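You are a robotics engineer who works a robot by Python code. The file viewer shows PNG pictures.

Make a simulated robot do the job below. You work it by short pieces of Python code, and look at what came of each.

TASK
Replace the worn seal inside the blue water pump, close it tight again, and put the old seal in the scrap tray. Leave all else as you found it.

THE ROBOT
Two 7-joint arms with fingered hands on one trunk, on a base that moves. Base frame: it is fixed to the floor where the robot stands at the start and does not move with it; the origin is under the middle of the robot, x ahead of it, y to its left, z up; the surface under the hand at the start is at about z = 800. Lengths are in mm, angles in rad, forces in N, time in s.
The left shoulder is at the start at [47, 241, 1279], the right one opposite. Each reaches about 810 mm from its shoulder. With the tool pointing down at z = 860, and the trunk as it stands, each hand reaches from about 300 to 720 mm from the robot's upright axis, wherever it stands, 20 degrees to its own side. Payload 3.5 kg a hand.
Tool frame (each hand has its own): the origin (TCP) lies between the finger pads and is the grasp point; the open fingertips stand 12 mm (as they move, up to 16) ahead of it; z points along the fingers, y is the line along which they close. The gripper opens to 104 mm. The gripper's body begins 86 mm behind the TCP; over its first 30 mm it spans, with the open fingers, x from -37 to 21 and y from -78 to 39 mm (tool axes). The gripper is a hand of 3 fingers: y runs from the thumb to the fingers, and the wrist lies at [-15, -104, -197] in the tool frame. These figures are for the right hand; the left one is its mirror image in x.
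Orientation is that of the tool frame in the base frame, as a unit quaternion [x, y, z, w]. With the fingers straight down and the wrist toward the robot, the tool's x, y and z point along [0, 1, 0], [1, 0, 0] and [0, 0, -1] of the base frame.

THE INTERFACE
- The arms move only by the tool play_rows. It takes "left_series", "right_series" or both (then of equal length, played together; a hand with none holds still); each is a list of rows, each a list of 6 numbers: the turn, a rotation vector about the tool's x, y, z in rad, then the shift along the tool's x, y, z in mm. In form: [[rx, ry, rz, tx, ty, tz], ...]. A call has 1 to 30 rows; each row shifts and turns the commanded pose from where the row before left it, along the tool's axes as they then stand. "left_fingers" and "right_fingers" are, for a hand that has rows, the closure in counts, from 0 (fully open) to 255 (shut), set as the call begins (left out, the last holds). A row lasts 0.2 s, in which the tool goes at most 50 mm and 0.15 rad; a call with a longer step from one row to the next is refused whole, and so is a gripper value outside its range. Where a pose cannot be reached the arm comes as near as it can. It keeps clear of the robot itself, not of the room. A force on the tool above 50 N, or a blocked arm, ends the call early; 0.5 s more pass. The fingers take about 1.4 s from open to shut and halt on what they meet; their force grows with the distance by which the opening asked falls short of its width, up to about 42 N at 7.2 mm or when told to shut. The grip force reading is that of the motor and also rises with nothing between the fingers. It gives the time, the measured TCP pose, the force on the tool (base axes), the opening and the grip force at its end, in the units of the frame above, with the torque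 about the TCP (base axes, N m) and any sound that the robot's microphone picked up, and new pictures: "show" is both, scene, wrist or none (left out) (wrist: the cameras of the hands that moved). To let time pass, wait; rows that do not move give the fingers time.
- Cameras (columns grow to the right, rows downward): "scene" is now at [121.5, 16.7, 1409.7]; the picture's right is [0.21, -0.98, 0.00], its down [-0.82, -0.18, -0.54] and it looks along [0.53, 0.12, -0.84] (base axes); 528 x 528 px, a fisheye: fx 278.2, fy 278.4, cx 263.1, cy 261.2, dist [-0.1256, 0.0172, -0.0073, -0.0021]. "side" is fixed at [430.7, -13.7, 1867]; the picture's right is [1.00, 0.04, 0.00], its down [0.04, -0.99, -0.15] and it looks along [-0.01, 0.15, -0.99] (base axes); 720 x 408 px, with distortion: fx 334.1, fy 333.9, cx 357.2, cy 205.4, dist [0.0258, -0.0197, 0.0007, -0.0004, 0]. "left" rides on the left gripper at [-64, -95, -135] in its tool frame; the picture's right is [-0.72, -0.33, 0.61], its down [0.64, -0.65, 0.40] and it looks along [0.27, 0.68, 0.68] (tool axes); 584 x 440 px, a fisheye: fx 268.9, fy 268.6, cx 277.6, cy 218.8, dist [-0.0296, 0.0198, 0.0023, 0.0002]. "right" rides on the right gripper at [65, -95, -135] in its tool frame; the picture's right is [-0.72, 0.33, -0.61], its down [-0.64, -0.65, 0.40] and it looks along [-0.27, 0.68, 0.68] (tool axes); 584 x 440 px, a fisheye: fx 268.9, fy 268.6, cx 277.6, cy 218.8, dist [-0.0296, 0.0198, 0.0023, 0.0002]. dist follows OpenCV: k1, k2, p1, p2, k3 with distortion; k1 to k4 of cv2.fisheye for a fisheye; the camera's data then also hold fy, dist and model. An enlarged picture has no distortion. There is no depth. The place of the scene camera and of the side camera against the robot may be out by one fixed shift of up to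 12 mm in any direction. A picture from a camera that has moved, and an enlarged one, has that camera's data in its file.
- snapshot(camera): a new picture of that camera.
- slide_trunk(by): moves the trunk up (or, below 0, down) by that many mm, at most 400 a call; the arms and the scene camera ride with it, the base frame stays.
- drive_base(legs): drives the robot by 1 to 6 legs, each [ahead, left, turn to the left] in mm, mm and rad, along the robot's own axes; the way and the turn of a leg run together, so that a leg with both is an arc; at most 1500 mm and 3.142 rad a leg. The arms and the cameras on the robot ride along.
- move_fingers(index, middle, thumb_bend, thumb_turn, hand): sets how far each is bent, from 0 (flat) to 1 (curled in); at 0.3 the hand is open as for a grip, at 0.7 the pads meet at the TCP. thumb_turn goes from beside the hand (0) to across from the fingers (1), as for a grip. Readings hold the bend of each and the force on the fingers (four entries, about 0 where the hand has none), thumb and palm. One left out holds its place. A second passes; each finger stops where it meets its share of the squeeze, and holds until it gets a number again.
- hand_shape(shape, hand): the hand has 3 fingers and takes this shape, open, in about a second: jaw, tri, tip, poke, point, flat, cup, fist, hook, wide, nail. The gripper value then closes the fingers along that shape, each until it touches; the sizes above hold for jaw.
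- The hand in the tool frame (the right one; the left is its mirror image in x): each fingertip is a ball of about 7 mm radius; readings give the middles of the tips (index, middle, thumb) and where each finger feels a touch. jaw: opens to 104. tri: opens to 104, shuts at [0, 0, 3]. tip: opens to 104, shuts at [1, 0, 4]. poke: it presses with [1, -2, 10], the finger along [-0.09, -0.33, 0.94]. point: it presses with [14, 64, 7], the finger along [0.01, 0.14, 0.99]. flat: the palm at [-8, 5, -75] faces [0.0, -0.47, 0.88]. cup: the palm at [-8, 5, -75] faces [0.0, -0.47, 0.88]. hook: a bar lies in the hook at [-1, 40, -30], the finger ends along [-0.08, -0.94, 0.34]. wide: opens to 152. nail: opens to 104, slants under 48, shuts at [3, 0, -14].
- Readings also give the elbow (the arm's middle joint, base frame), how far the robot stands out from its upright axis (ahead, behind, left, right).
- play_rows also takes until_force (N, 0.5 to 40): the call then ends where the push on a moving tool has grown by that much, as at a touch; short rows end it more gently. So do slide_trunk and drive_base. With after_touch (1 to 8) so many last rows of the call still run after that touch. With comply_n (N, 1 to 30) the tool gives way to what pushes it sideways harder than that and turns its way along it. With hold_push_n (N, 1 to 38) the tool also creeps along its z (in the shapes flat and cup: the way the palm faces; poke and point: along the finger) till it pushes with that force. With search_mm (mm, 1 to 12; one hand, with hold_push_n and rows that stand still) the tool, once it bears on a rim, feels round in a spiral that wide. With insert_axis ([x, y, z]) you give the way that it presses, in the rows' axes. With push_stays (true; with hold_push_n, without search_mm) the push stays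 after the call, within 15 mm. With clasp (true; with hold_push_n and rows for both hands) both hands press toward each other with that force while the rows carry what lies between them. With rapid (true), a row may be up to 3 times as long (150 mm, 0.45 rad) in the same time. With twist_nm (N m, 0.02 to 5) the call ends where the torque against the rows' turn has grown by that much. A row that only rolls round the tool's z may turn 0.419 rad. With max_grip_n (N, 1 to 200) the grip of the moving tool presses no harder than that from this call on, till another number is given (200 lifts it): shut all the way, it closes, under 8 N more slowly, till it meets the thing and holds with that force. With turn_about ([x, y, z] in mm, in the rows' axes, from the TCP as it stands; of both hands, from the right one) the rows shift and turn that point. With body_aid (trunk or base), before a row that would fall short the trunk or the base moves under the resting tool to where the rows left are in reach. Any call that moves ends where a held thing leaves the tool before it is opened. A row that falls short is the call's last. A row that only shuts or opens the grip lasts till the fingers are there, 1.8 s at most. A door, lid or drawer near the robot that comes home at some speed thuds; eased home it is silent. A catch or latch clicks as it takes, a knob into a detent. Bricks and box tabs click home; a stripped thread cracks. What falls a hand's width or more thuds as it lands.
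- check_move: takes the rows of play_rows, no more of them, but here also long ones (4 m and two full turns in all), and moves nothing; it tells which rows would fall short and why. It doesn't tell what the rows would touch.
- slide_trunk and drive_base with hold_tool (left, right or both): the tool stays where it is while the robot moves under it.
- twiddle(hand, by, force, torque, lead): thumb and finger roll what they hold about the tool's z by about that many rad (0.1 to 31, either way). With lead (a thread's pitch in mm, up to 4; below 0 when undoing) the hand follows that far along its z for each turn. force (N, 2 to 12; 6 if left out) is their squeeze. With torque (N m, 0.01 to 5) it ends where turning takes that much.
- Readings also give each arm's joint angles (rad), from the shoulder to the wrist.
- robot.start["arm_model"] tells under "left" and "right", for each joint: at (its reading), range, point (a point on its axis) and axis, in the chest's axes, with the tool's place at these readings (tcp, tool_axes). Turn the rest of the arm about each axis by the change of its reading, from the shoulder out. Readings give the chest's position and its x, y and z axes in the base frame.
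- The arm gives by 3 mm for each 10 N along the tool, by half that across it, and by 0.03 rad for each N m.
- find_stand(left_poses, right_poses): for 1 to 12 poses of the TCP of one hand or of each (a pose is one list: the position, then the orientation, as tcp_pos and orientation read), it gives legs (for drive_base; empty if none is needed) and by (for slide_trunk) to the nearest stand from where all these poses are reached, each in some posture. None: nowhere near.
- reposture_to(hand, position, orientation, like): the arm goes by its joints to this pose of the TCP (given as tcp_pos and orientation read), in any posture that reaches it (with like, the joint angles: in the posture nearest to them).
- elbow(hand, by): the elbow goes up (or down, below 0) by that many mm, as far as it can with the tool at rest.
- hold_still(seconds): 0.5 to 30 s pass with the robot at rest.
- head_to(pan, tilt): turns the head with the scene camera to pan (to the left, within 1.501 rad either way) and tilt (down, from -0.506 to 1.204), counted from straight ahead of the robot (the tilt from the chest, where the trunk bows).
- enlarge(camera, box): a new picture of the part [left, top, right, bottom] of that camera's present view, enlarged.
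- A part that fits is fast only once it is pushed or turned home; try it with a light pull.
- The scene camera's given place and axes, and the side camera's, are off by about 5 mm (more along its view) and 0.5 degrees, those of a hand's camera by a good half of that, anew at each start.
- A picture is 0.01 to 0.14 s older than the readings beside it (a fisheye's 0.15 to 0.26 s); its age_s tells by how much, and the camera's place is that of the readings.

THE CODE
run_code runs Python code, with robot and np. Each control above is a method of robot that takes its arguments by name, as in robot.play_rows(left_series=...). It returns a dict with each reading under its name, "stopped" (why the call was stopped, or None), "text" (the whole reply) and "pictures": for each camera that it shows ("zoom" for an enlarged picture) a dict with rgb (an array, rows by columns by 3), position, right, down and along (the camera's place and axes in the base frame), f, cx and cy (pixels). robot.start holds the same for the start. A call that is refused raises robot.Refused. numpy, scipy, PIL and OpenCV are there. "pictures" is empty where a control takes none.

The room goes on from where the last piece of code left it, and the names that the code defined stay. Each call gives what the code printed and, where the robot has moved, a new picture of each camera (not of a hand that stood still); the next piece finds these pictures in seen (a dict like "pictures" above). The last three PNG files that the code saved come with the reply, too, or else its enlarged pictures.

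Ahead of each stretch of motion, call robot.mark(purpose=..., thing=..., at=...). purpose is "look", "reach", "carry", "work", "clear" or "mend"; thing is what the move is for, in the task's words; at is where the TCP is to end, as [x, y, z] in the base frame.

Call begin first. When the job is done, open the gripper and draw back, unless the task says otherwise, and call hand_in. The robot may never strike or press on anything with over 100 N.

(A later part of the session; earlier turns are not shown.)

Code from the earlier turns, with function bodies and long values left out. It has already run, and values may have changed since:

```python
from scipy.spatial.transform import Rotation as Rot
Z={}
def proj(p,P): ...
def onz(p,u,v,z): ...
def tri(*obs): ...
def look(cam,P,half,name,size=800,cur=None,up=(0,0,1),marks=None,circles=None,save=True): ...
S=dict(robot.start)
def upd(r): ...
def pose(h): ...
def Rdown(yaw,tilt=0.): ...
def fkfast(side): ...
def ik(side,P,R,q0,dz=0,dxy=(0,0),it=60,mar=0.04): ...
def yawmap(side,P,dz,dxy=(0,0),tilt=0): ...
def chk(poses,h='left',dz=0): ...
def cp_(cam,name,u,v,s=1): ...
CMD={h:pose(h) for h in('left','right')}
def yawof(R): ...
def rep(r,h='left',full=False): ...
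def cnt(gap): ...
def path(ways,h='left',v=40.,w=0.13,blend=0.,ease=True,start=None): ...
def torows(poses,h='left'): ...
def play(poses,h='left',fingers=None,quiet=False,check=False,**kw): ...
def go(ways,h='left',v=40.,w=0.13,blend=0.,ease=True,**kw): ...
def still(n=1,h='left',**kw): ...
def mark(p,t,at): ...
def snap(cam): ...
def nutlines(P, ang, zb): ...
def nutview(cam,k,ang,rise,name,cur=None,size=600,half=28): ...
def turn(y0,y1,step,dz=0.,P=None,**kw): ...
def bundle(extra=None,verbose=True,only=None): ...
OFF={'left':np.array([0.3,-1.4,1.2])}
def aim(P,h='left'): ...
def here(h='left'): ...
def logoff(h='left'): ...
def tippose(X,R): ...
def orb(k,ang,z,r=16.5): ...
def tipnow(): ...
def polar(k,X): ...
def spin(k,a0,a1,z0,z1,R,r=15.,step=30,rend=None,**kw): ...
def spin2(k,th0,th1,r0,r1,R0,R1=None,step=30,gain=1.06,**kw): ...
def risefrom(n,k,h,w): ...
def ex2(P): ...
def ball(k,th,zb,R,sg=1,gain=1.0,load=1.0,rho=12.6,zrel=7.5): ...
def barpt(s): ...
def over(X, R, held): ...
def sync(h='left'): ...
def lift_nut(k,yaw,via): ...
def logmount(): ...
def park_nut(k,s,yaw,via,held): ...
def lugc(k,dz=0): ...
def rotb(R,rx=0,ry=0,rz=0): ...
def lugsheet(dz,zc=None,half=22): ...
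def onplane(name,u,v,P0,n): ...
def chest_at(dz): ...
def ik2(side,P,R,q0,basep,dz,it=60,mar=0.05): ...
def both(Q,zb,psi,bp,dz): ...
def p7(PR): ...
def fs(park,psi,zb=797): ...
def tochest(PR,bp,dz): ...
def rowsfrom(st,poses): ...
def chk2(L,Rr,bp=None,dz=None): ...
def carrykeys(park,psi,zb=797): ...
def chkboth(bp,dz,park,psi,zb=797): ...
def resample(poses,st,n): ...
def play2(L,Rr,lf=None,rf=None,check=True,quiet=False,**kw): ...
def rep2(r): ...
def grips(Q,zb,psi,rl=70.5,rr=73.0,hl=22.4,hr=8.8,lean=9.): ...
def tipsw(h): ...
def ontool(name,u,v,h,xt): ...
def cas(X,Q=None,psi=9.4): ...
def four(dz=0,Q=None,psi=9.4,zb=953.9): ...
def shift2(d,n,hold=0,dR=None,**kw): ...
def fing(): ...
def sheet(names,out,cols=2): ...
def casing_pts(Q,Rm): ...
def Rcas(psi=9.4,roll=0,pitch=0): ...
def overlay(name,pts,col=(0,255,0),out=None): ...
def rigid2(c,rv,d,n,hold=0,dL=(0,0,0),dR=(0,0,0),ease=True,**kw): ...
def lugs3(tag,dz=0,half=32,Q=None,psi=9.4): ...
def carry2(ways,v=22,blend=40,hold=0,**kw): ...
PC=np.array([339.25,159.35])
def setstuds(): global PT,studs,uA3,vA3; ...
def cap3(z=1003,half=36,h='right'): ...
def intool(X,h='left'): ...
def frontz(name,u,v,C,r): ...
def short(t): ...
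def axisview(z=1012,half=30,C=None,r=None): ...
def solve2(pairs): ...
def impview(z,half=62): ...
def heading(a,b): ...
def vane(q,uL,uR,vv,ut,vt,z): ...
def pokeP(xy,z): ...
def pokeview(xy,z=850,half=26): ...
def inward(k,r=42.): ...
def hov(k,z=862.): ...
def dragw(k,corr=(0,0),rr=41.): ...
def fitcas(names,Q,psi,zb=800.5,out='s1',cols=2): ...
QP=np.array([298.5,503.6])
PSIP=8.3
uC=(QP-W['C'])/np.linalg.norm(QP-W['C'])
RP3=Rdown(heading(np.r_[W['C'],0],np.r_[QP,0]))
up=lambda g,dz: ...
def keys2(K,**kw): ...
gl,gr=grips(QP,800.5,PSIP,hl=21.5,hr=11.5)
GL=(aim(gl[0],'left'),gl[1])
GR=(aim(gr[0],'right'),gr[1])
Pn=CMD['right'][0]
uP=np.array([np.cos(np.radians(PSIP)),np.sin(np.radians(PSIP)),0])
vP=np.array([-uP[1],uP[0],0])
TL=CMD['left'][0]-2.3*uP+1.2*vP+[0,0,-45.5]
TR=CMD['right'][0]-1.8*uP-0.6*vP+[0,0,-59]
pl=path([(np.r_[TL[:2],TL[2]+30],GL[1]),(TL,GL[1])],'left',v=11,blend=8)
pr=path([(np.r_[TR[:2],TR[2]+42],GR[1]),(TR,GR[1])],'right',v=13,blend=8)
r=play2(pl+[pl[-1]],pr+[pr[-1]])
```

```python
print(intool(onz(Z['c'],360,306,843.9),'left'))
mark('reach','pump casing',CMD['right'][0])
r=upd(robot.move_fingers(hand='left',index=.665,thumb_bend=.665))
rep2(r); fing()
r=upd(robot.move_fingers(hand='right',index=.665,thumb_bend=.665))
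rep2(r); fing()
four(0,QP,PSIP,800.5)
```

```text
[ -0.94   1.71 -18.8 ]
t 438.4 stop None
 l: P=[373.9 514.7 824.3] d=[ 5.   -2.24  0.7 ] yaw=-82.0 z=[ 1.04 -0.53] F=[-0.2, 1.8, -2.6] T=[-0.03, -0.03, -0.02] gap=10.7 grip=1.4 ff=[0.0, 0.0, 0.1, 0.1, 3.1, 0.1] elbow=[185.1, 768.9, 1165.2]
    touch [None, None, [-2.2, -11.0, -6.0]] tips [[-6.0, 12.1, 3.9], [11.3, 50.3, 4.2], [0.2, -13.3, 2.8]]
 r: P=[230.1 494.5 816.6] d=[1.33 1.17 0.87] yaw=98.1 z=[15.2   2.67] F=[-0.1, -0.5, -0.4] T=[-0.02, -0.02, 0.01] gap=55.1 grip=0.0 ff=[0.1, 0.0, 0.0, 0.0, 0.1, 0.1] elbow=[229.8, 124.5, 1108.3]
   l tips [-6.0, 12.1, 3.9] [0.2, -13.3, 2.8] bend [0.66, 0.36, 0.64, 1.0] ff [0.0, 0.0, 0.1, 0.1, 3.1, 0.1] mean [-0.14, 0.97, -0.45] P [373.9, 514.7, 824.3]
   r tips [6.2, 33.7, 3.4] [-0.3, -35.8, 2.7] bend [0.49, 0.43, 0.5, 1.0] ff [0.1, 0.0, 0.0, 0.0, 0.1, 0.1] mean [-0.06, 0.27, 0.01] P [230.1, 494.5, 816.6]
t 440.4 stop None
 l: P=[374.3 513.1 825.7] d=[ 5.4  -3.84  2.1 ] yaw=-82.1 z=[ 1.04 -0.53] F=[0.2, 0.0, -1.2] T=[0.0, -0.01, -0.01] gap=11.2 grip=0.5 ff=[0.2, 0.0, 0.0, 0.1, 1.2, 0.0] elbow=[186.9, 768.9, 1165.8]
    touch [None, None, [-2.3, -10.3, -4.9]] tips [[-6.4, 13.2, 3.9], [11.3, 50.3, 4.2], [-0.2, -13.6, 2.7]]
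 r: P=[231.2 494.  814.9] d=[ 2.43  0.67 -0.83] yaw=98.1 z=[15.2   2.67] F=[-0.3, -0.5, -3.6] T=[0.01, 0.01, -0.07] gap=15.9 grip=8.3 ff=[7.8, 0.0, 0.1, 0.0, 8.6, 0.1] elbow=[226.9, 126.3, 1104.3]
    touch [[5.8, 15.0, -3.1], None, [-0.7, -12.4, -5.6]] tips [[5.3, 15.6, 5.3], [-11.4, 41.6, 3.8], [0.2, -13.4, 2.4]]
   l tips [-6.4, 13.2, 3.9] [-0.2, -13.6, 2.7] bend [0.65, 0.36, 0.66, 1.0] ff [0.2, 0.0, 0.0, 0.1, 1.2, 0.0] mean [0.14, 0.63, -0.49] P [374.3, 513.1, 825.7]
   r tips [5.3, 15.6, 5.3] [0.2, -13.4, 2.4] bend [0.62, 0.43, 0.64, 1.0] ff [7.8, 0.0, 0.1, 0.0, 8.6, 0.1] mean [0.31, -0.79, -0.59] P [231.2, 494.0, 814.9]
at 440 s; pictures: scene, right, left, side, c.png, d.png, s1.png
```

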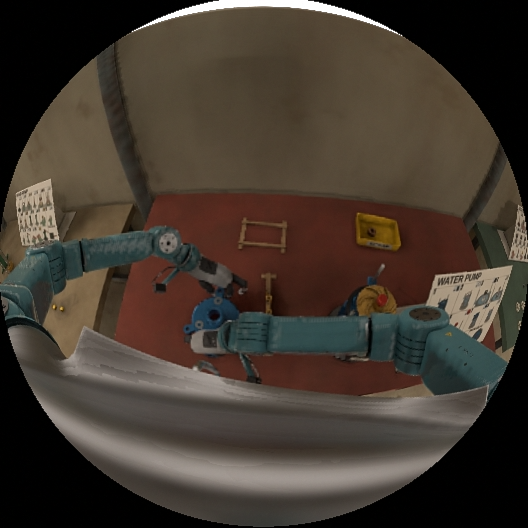

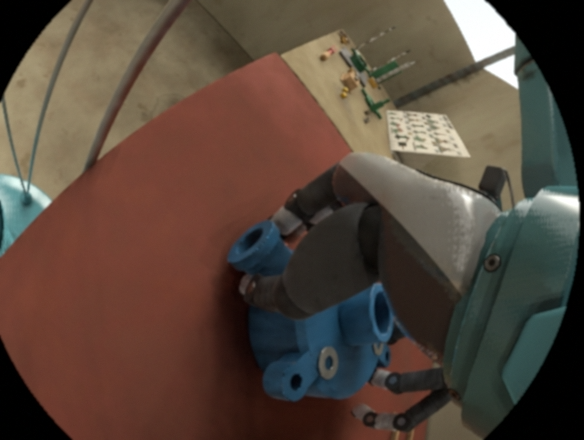

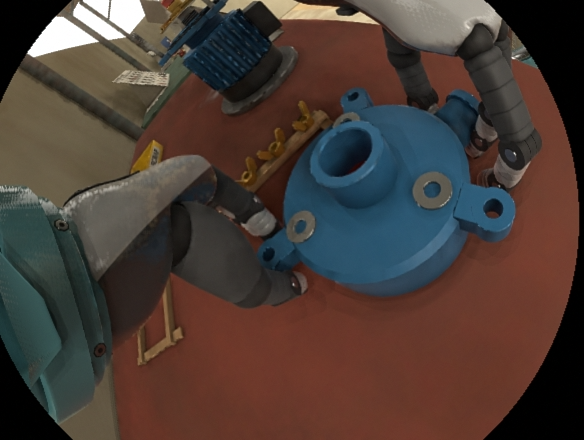

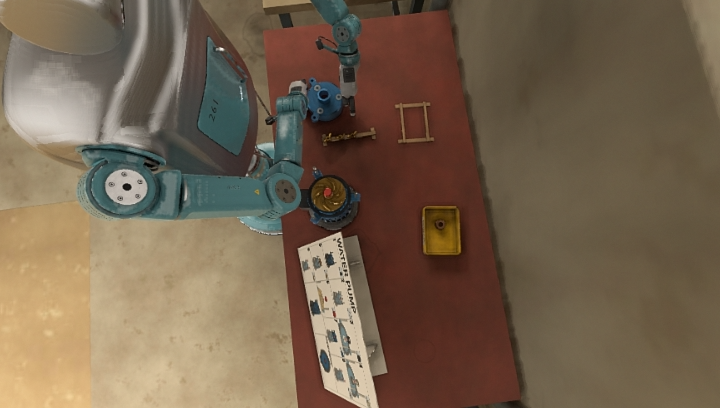

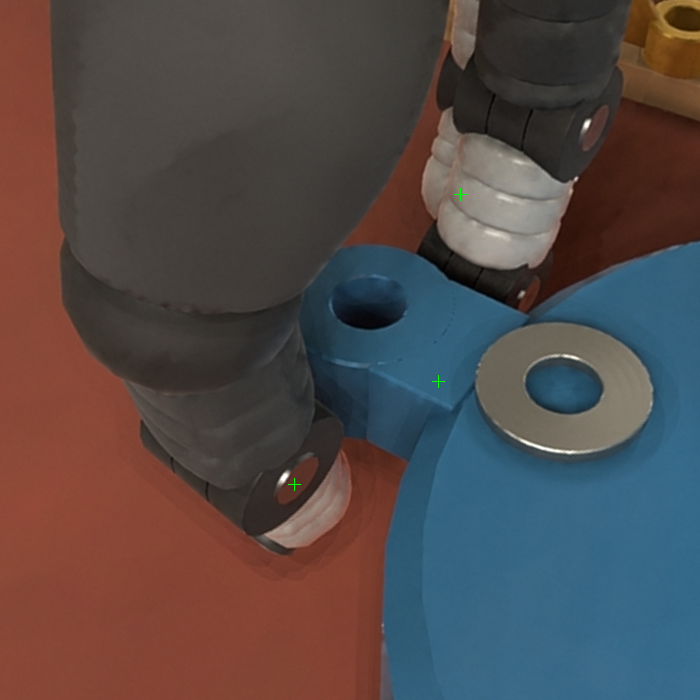

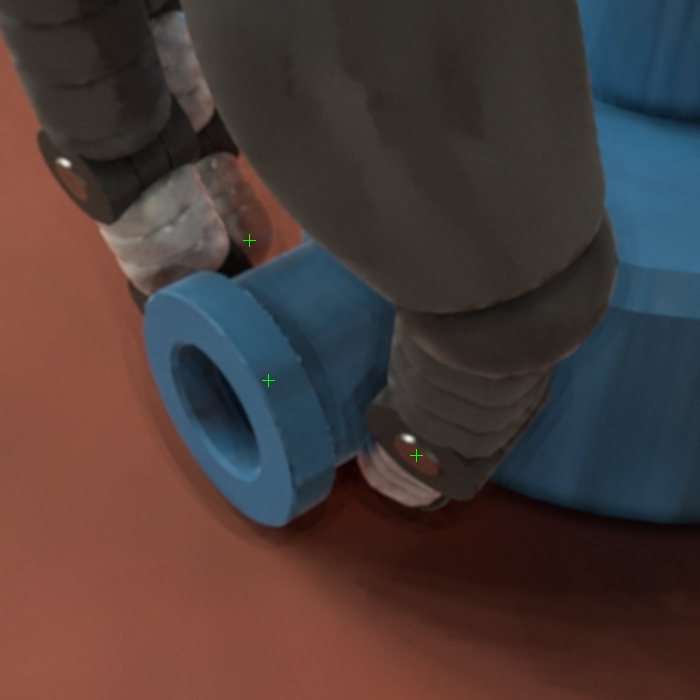

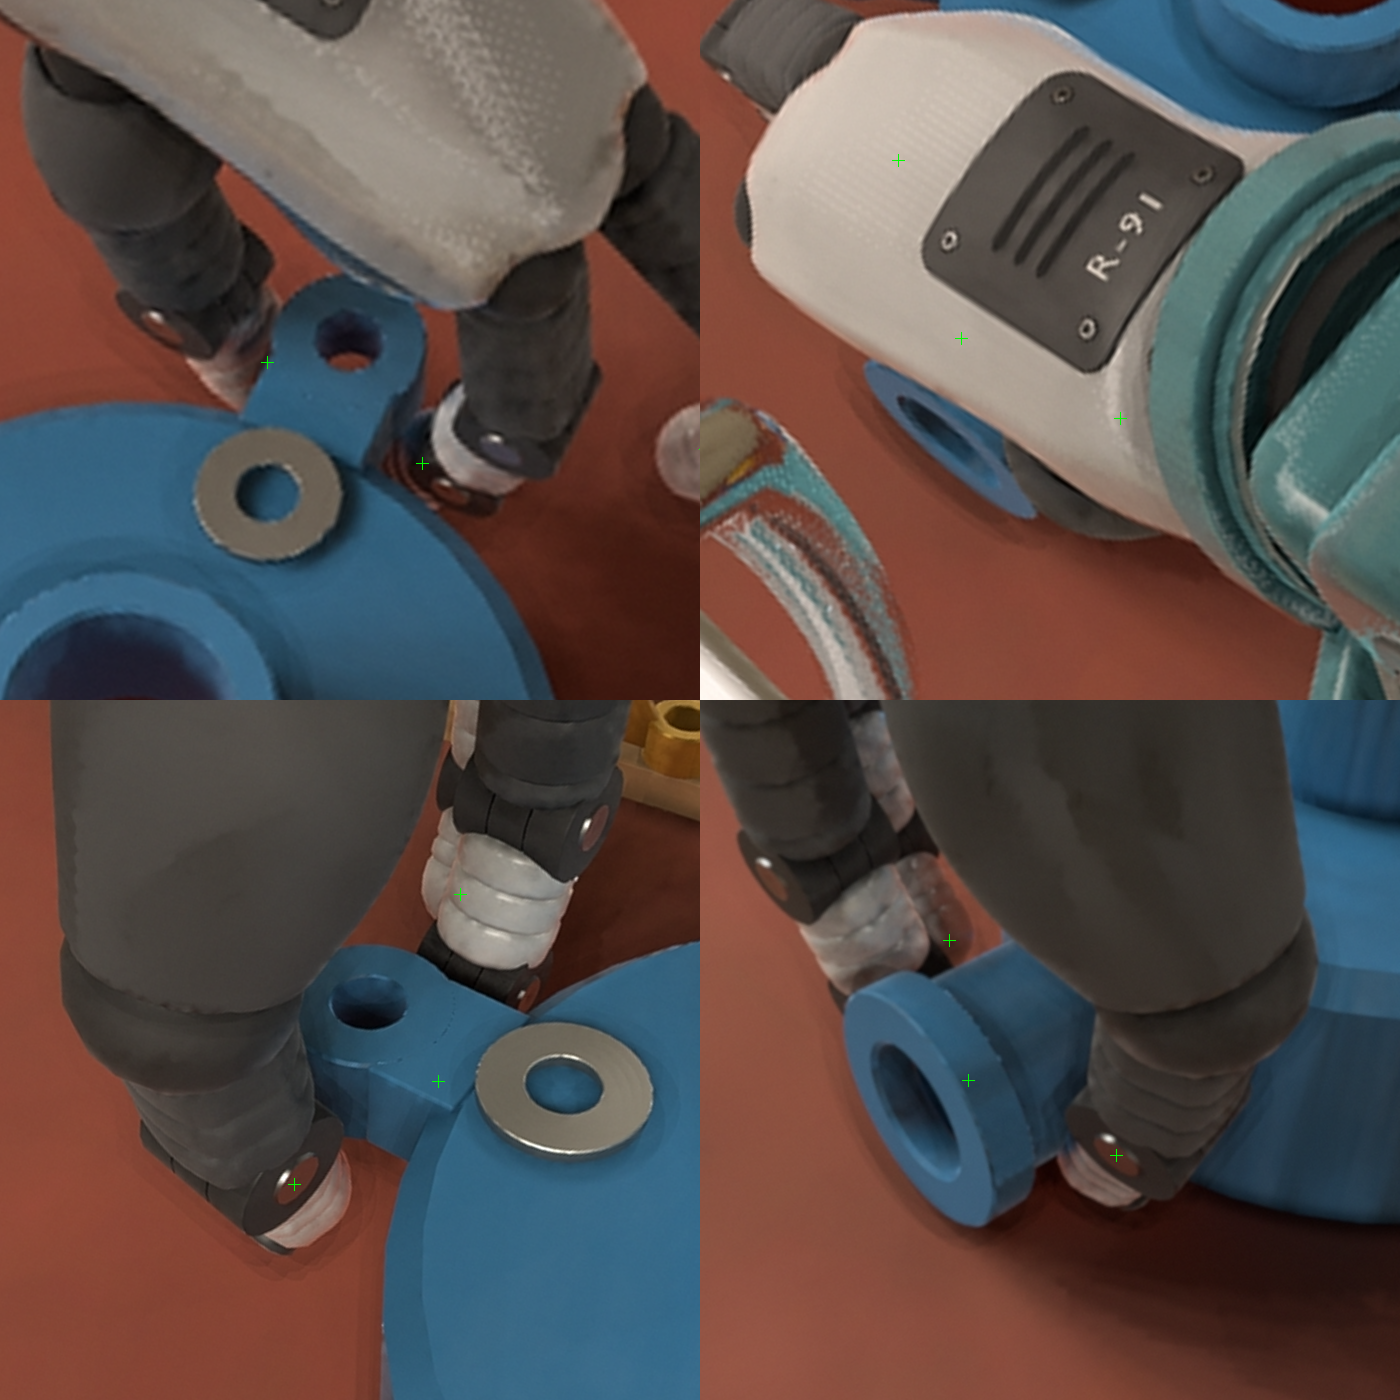

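```python
mark('carry','pump casing',CMD['right'][0]+[0,0,9])
r=shift2([0,0,13],5,hold=2,dR=[0,0,9])
fing()
def cam4(Q,half=100,size=800):
    for cam,n in(('left','a'),('right','b'),('scene','c'),('side','d')): look(cam,Q,half,n,size=size)
    sheet(list('abcd'),'s1',2)
cam4([QP[0],QP[1],852])
```

```text
t 442.6 stop None
 l: P=[374.5 514.5 835.6] d=[ 5.6  -2.44 -1.  ] yaw=-82.1 z=[ 1.02 -0.33] F=[-1.3, -0.1, -7.3] T=[0.03, -0.04, -0.01] gap=9.7 grip=6.5 ff=[7.6, 0.0, 0.1, 0.0, 5.4, 0.0] elbow=[184.4, 775.3, 1175.4]
    touch [[-3.5, 10.8, -4.1], None, [-0.5, -11.4, -3.1]] tips [[-4.2, 9.5, 2.8], [11.3, 50.3, 4.2], [0.2, -14.6, 3.3]]
 r: P=[230.2 494.4 824.1] d=[ 1.43  1.07 -0.63] yaw=98.1 z=[15.23  2.27] F=[1.2, -1.1, -8.1] T=[-0.05, -0.02, -0.1] gap=15.5 grip=8.3 ff=[8.6, 0.1, 0.0, 0.1, 7.3, 0.1] elbow=[229.8, 124.3, 1108.3]
    touch [[6.7, 16.0, -4.7], None, [-2.1, -11.3, -3.8]] tips [[5.3, 15.6, 5.3], [-11.4, 41.6, 3.8], [-0.8, -13.2, 2.1]]
   l tips [-4.2, 9.5, 2.8] [0.2, -14.6, 3.3] bend [0.69, 0.36, 0.64, 1.0] ff [7.6, 0.0, 0.1, 0.0, 5.4, 0.0] mean [-1.31, 0.17, -7.6] P [374.5, 514.5, 835.6]
   r tips [5.3, 15.6, 5.3] [-0.8, -13.2, 2.1] bend [0.62, 0.43, 0.64, 1.0] ff [8.6, 0.1, 0.0, 0.1, 7.3, 0.1] mean [0.87, -0.57, -7.9] P [230.2, 494.4, 824.1]
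at 443 s; pictures: scene, right, left, side, c.png, d.png, s1.png
```

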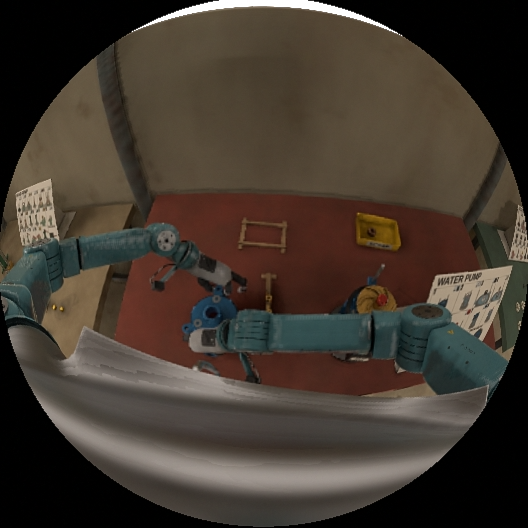

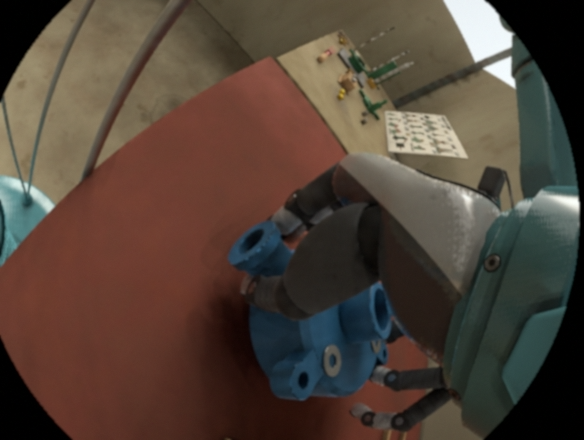

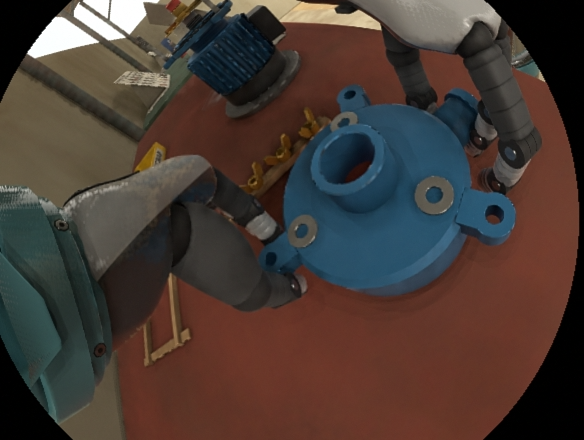

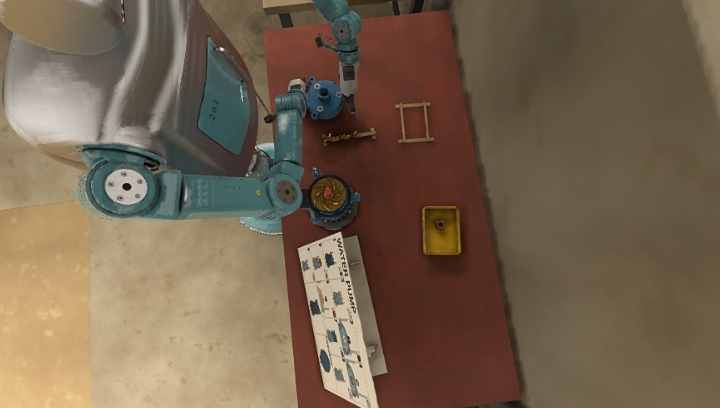

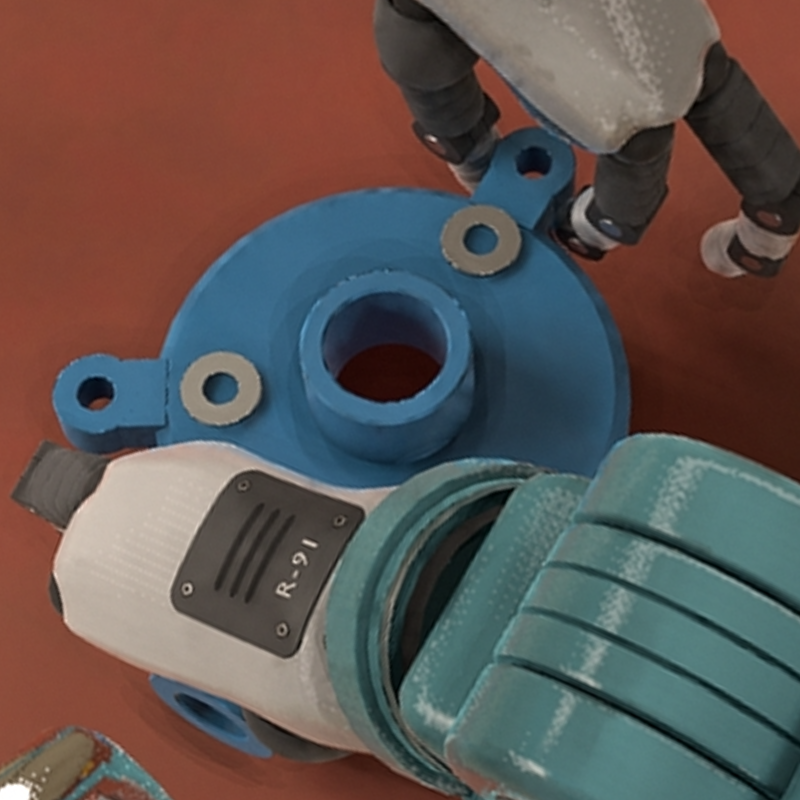

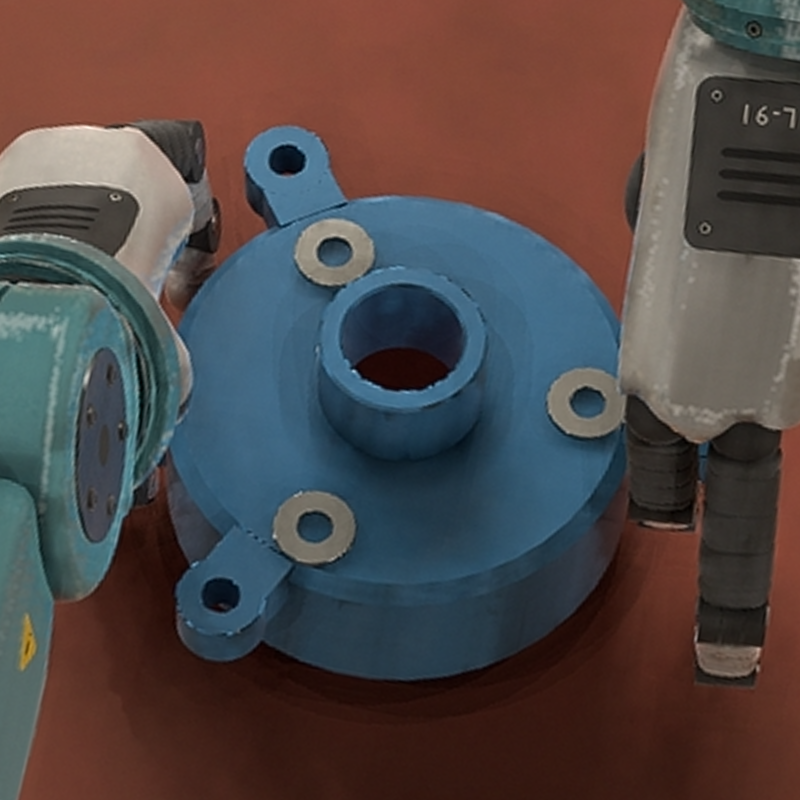

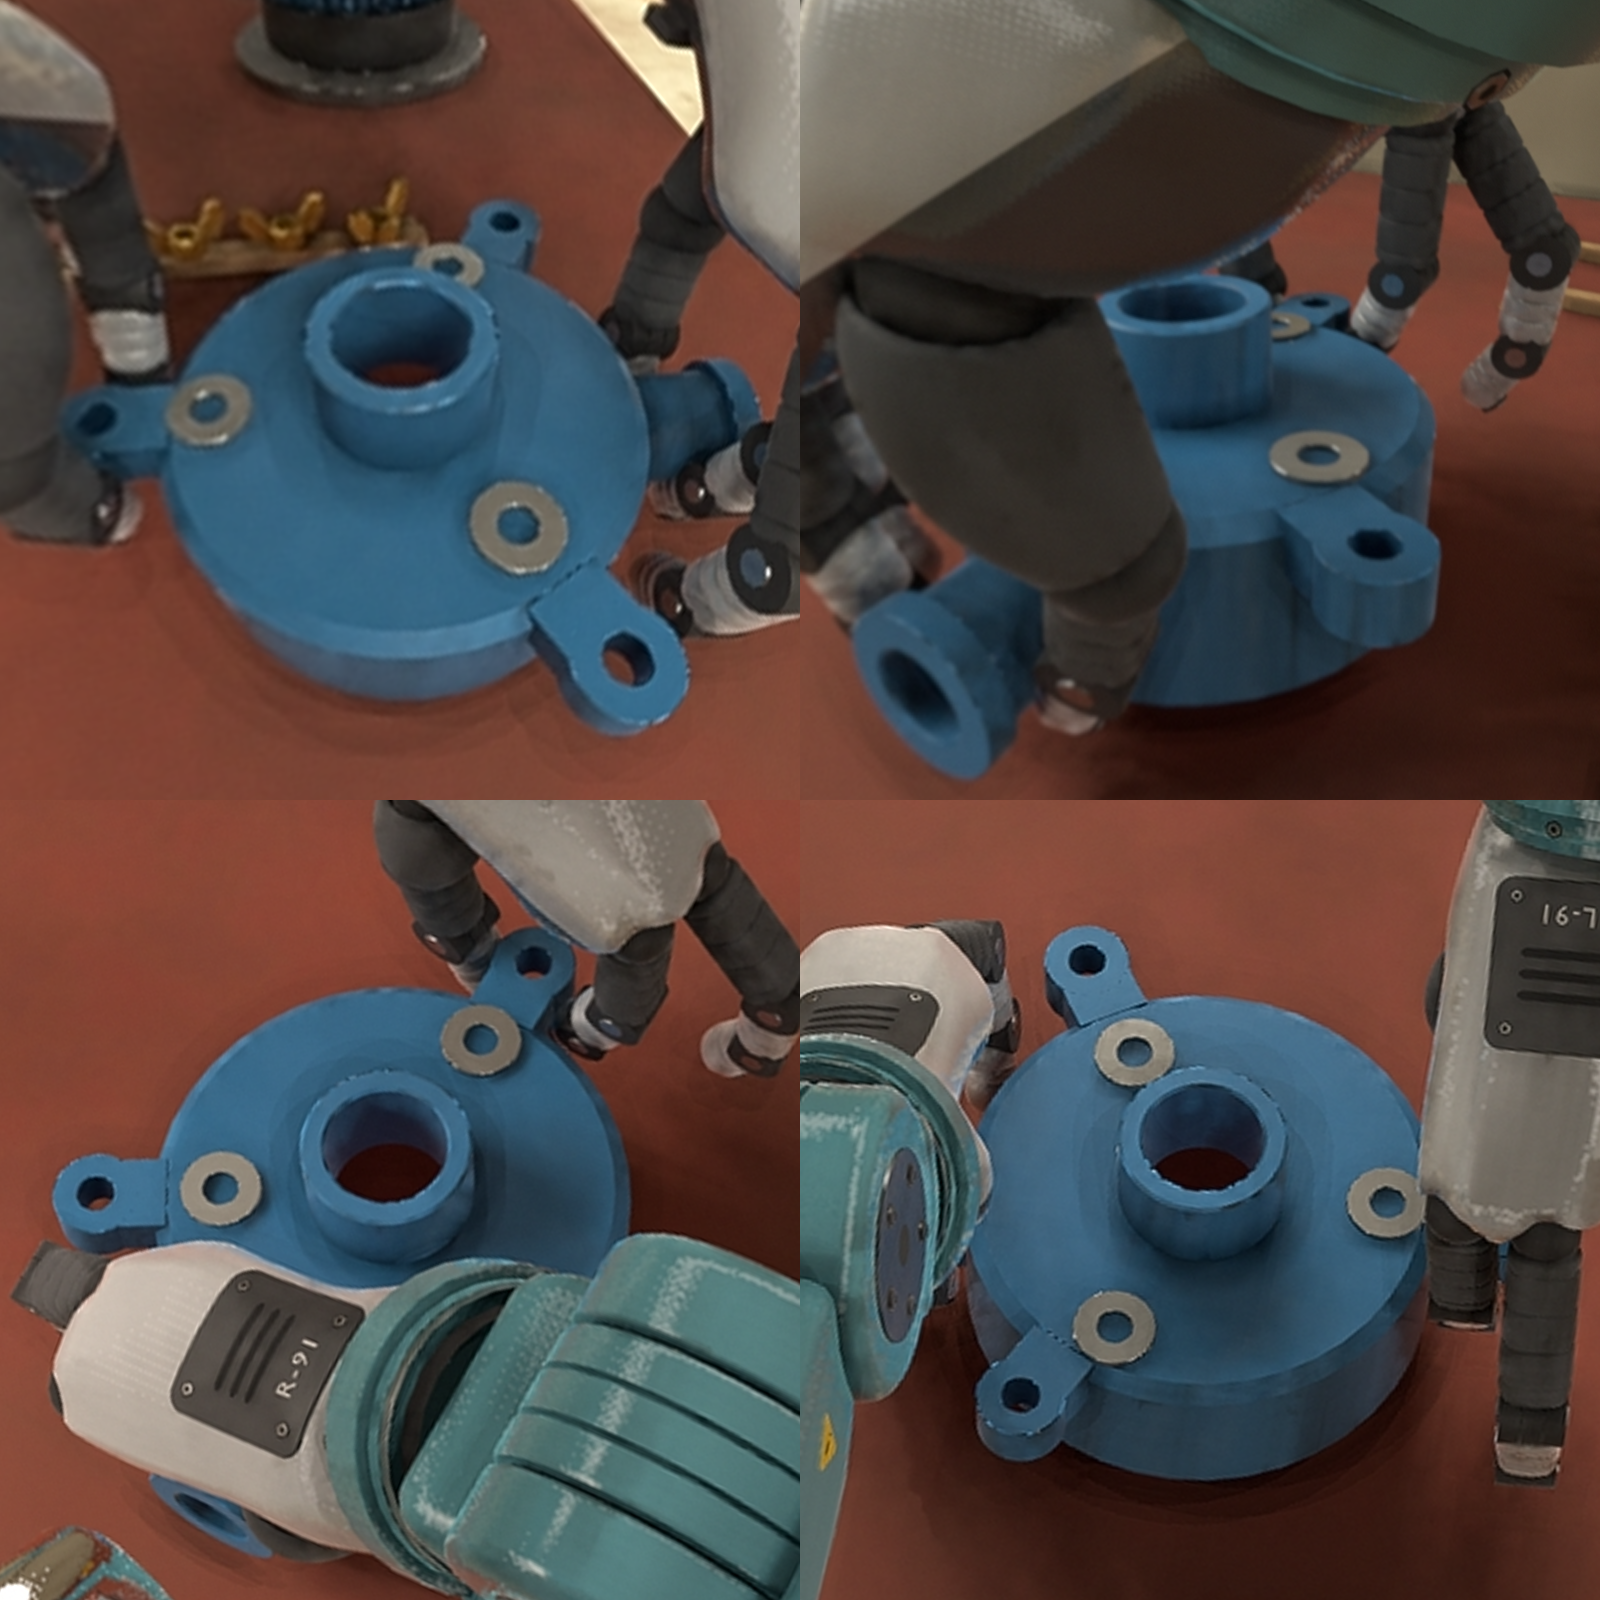

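```python
from scipy.optimize import least_squares
MP={'A':np.array([73.6,0,43.4]),'B':np.array([-36.8,63.74,43.4]),'C':np.array([-36.8,-63.74,43.4]),'O':np.array([0,0,67.1])}
def fit6(obs,Q0,psi0,free=('a','b'),sig=2.0):
    def f(x):
        Rm=Rot.from_euler('ZYX',x[3:6],degrees=True).as_matrix(); e=[]
        for n,d in obs.items():
            o=x[6+3*free.index(n):9+3*free.index(n)] if n in free else np.zeros(3)
            for k,(u,v) in d.items():
                X=Rm@MP[k]+x[:3]+o; q=Z[n]
                e+=list((proj(q,X)-[u,v])*np.linalg.norm(X-q['position'])/q['f']/0.3)
        return np.r_[e,x[6:]/sig]
    s=least_squares(f,np.r_[Q0,psi0,0,0,np.zeros(3*len(free))])
    print('Q',s.x[:3],'yaw,pitch(A down +),roll(B up +)',s.x[3:6],'offs',s.x[6:],'rms',np.sqrt(np.mean(s.fun**2)))
    return s.x
x=fit6({'a':dict(A=(97,418),B=(628,660),C=(504,219),O=(401,331)),'b':dict(C=(575,545),A=(518,302),O=(386,298)),
 'c':dict(A=(534,160),B=(95,392),O=(386,348)),'d':dict(B=(287,158),C=(219,594),O=(402,342))},np.r_[QP,808],8)
```

```text
Q [297.97 503.4  811.9 ] yaw,pitch(A down +),roll(B up +) [ 6.86  0.96 -3.25] offs [-0.62 -0.2   0.6  -1.14 -0.16 -0.71] rms 1.5234051459659
at 443 s; pictures: none, as the robot has not moved
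```

```python
def Rc(y,p,r): return Rot.from_euler('ZYX',[y,p,r],degrees=True).as_matrix()
def setcas(x):
    global CAS; CAS=(np.array(x[:3],float),Rc(*x[3:6]))
def movecas(ways,v=22,blend=25,hold=0,dry=False,ease=True,w=0.05,**kw):
    """ways: poses (bottom centre, R) of the held casing; both hands follow rigidly"""
    global CAS
    ps=path(ways,'left',v=v,w=w,blend=blend,ease=ease,start=CAS); ps=ps+[ps[-1]]*hold
    out={}
    for h in('left','right'):
        P,R=CMD[h]; p=CAS[1].T@(P-CAS[0]); q=CAS[1].T@R
        out[h]=[(a+B@p,B@q) for a,B in ps]
    if dry: return out['left'],out['right']
    r=play2(out['left'],out['right'],**kw)
    if not r.get('stopped'): CAS=ps[-1]
    return r
setcas(x)
ways=[(np.array([299,502,850.]),Rc(6.5,0,0)),(np.array([320,455,950.]),Rc(5,0,0)),(np.array([337,370,1035.]),Rc(3,0,0)),(np.array([339,290,1050.]),Rc(1.8,0,0)),(np.array([339.25,160,1050.]),Rc(1.1,0,0)),(np.array([339.25,159.6,1028.]),Rc(1.1,0,0))]
L,Rr=movecas(ways,v=20,blend=22,hold=2,dry=True)
print(len(L)); print(short(chk2(L[::2],Rr[::2])))
print(np.array([r[0] for r in Rr])[::2])
```

```text
29
every row is in reach
[[ 228.91  493.03  831.12]
 [ 230.72  489.23  862.91]
 [ 237.34  474.84  898.82]
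 [ 244.66  458.89  934.1 ]
 [ 251.53  439.72  967.6 ]
 [ 257.1   413.2   995.82]
 [ 262.58  386.21 1023.61]
 [ 267.02  355.59 1046.81]
 [ 268.22  317.65 1055.38]
 [ 268.94  279.01 1061.01]
 [ 269.06  239.63 1061.54]
 [ 269.13  200.2  1061.54]
 [ 269.19  162.   1056.28]
 [ 269.19  155.86 1039.54]
 [ 269.19  155.86 1039.54]]
at 443 s; pictures: scene, side
```

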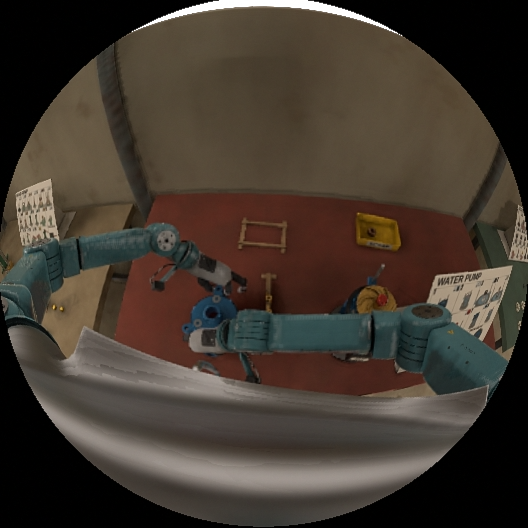

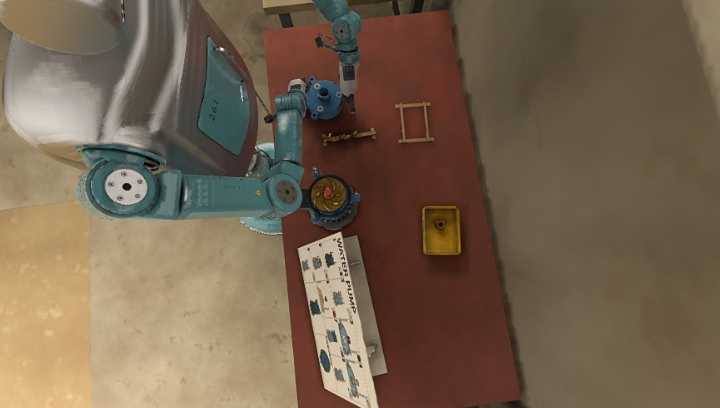

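```python
mark('carry','pump casing',Rr[-1][0])
r=movecas(ways,v=20,blend=22,hold=2)
fing()
cam4([PC[0],PC[1],1055],half=110)
```

```text
t 448.5 stop None
 l: P=[ 412.2  161.3 1056.8] d=[ 1.41 -3.16  2.66] yaw=-87.9 z=[2.7  5.65] F=[2.0, 0.6, -7.0] T=[0.01, -0.01, -0.04] gap=10.2 grip=6.4 ff=[6.6, 0.1, 0.1, 0.0, 6.0, 0.1] elbow=[321.8, 518.9, 1264.6]
    touch [[-4.1, 9.1, -3.4], None, [2.0, -11.0, -2.6]] tips [[-4.9, 9.4, 3.2], [11.3, 50.3, 4.2], [1.3, -15.0, 3.2]]
 r: P=[ 270.4  155.5 1038.6] d=[ 1.21 -0.36 -0.94] yaw=92.4 z=[17.    6.68] F=[-2.4, -0.9, -8.4] T=[-0.04, -0.03, -0.05] gap=15.4 grip=8.3 ff=[7.7, 0.0, 0.0, 0.1, 8.2, 0.0] elbow=[118.5, -197.6, 1285.9]
    touch [[6.5, 16.7, -5.4], None, [-1.2, -11.2, -5.2]] tips [[5.3, 15.6, 5.3], [-11.4, 41.6, 3.8], [-0.9, -13.4, 1.3]]
   l tips [-4.9, 9.4, 3.2] [1.3, -15.0, 3.2] bend [0.69, 0.36, 0.64, 1.0] ff [6.6, 0.1, 0.1, 0.0, 6.0, 0.1] mean [2.3, 0.37, -7.11] P [412.2, 161.3, 1056.8]
   r tips [5.3, 15.6, 5.3] [-0.9, -13.4, 1.3] bend [0.62, 0.43, 0.64, 1.0] ff [7.7, 0.0, 0.0, 0.1, 8.2, 0.0] mean [-2.2, -0.39, -8.49] P [270.4, 155.5, 1038.6]
at 449 s; pictures: scene, right, left, side, c.png, d.png, s1.png
```

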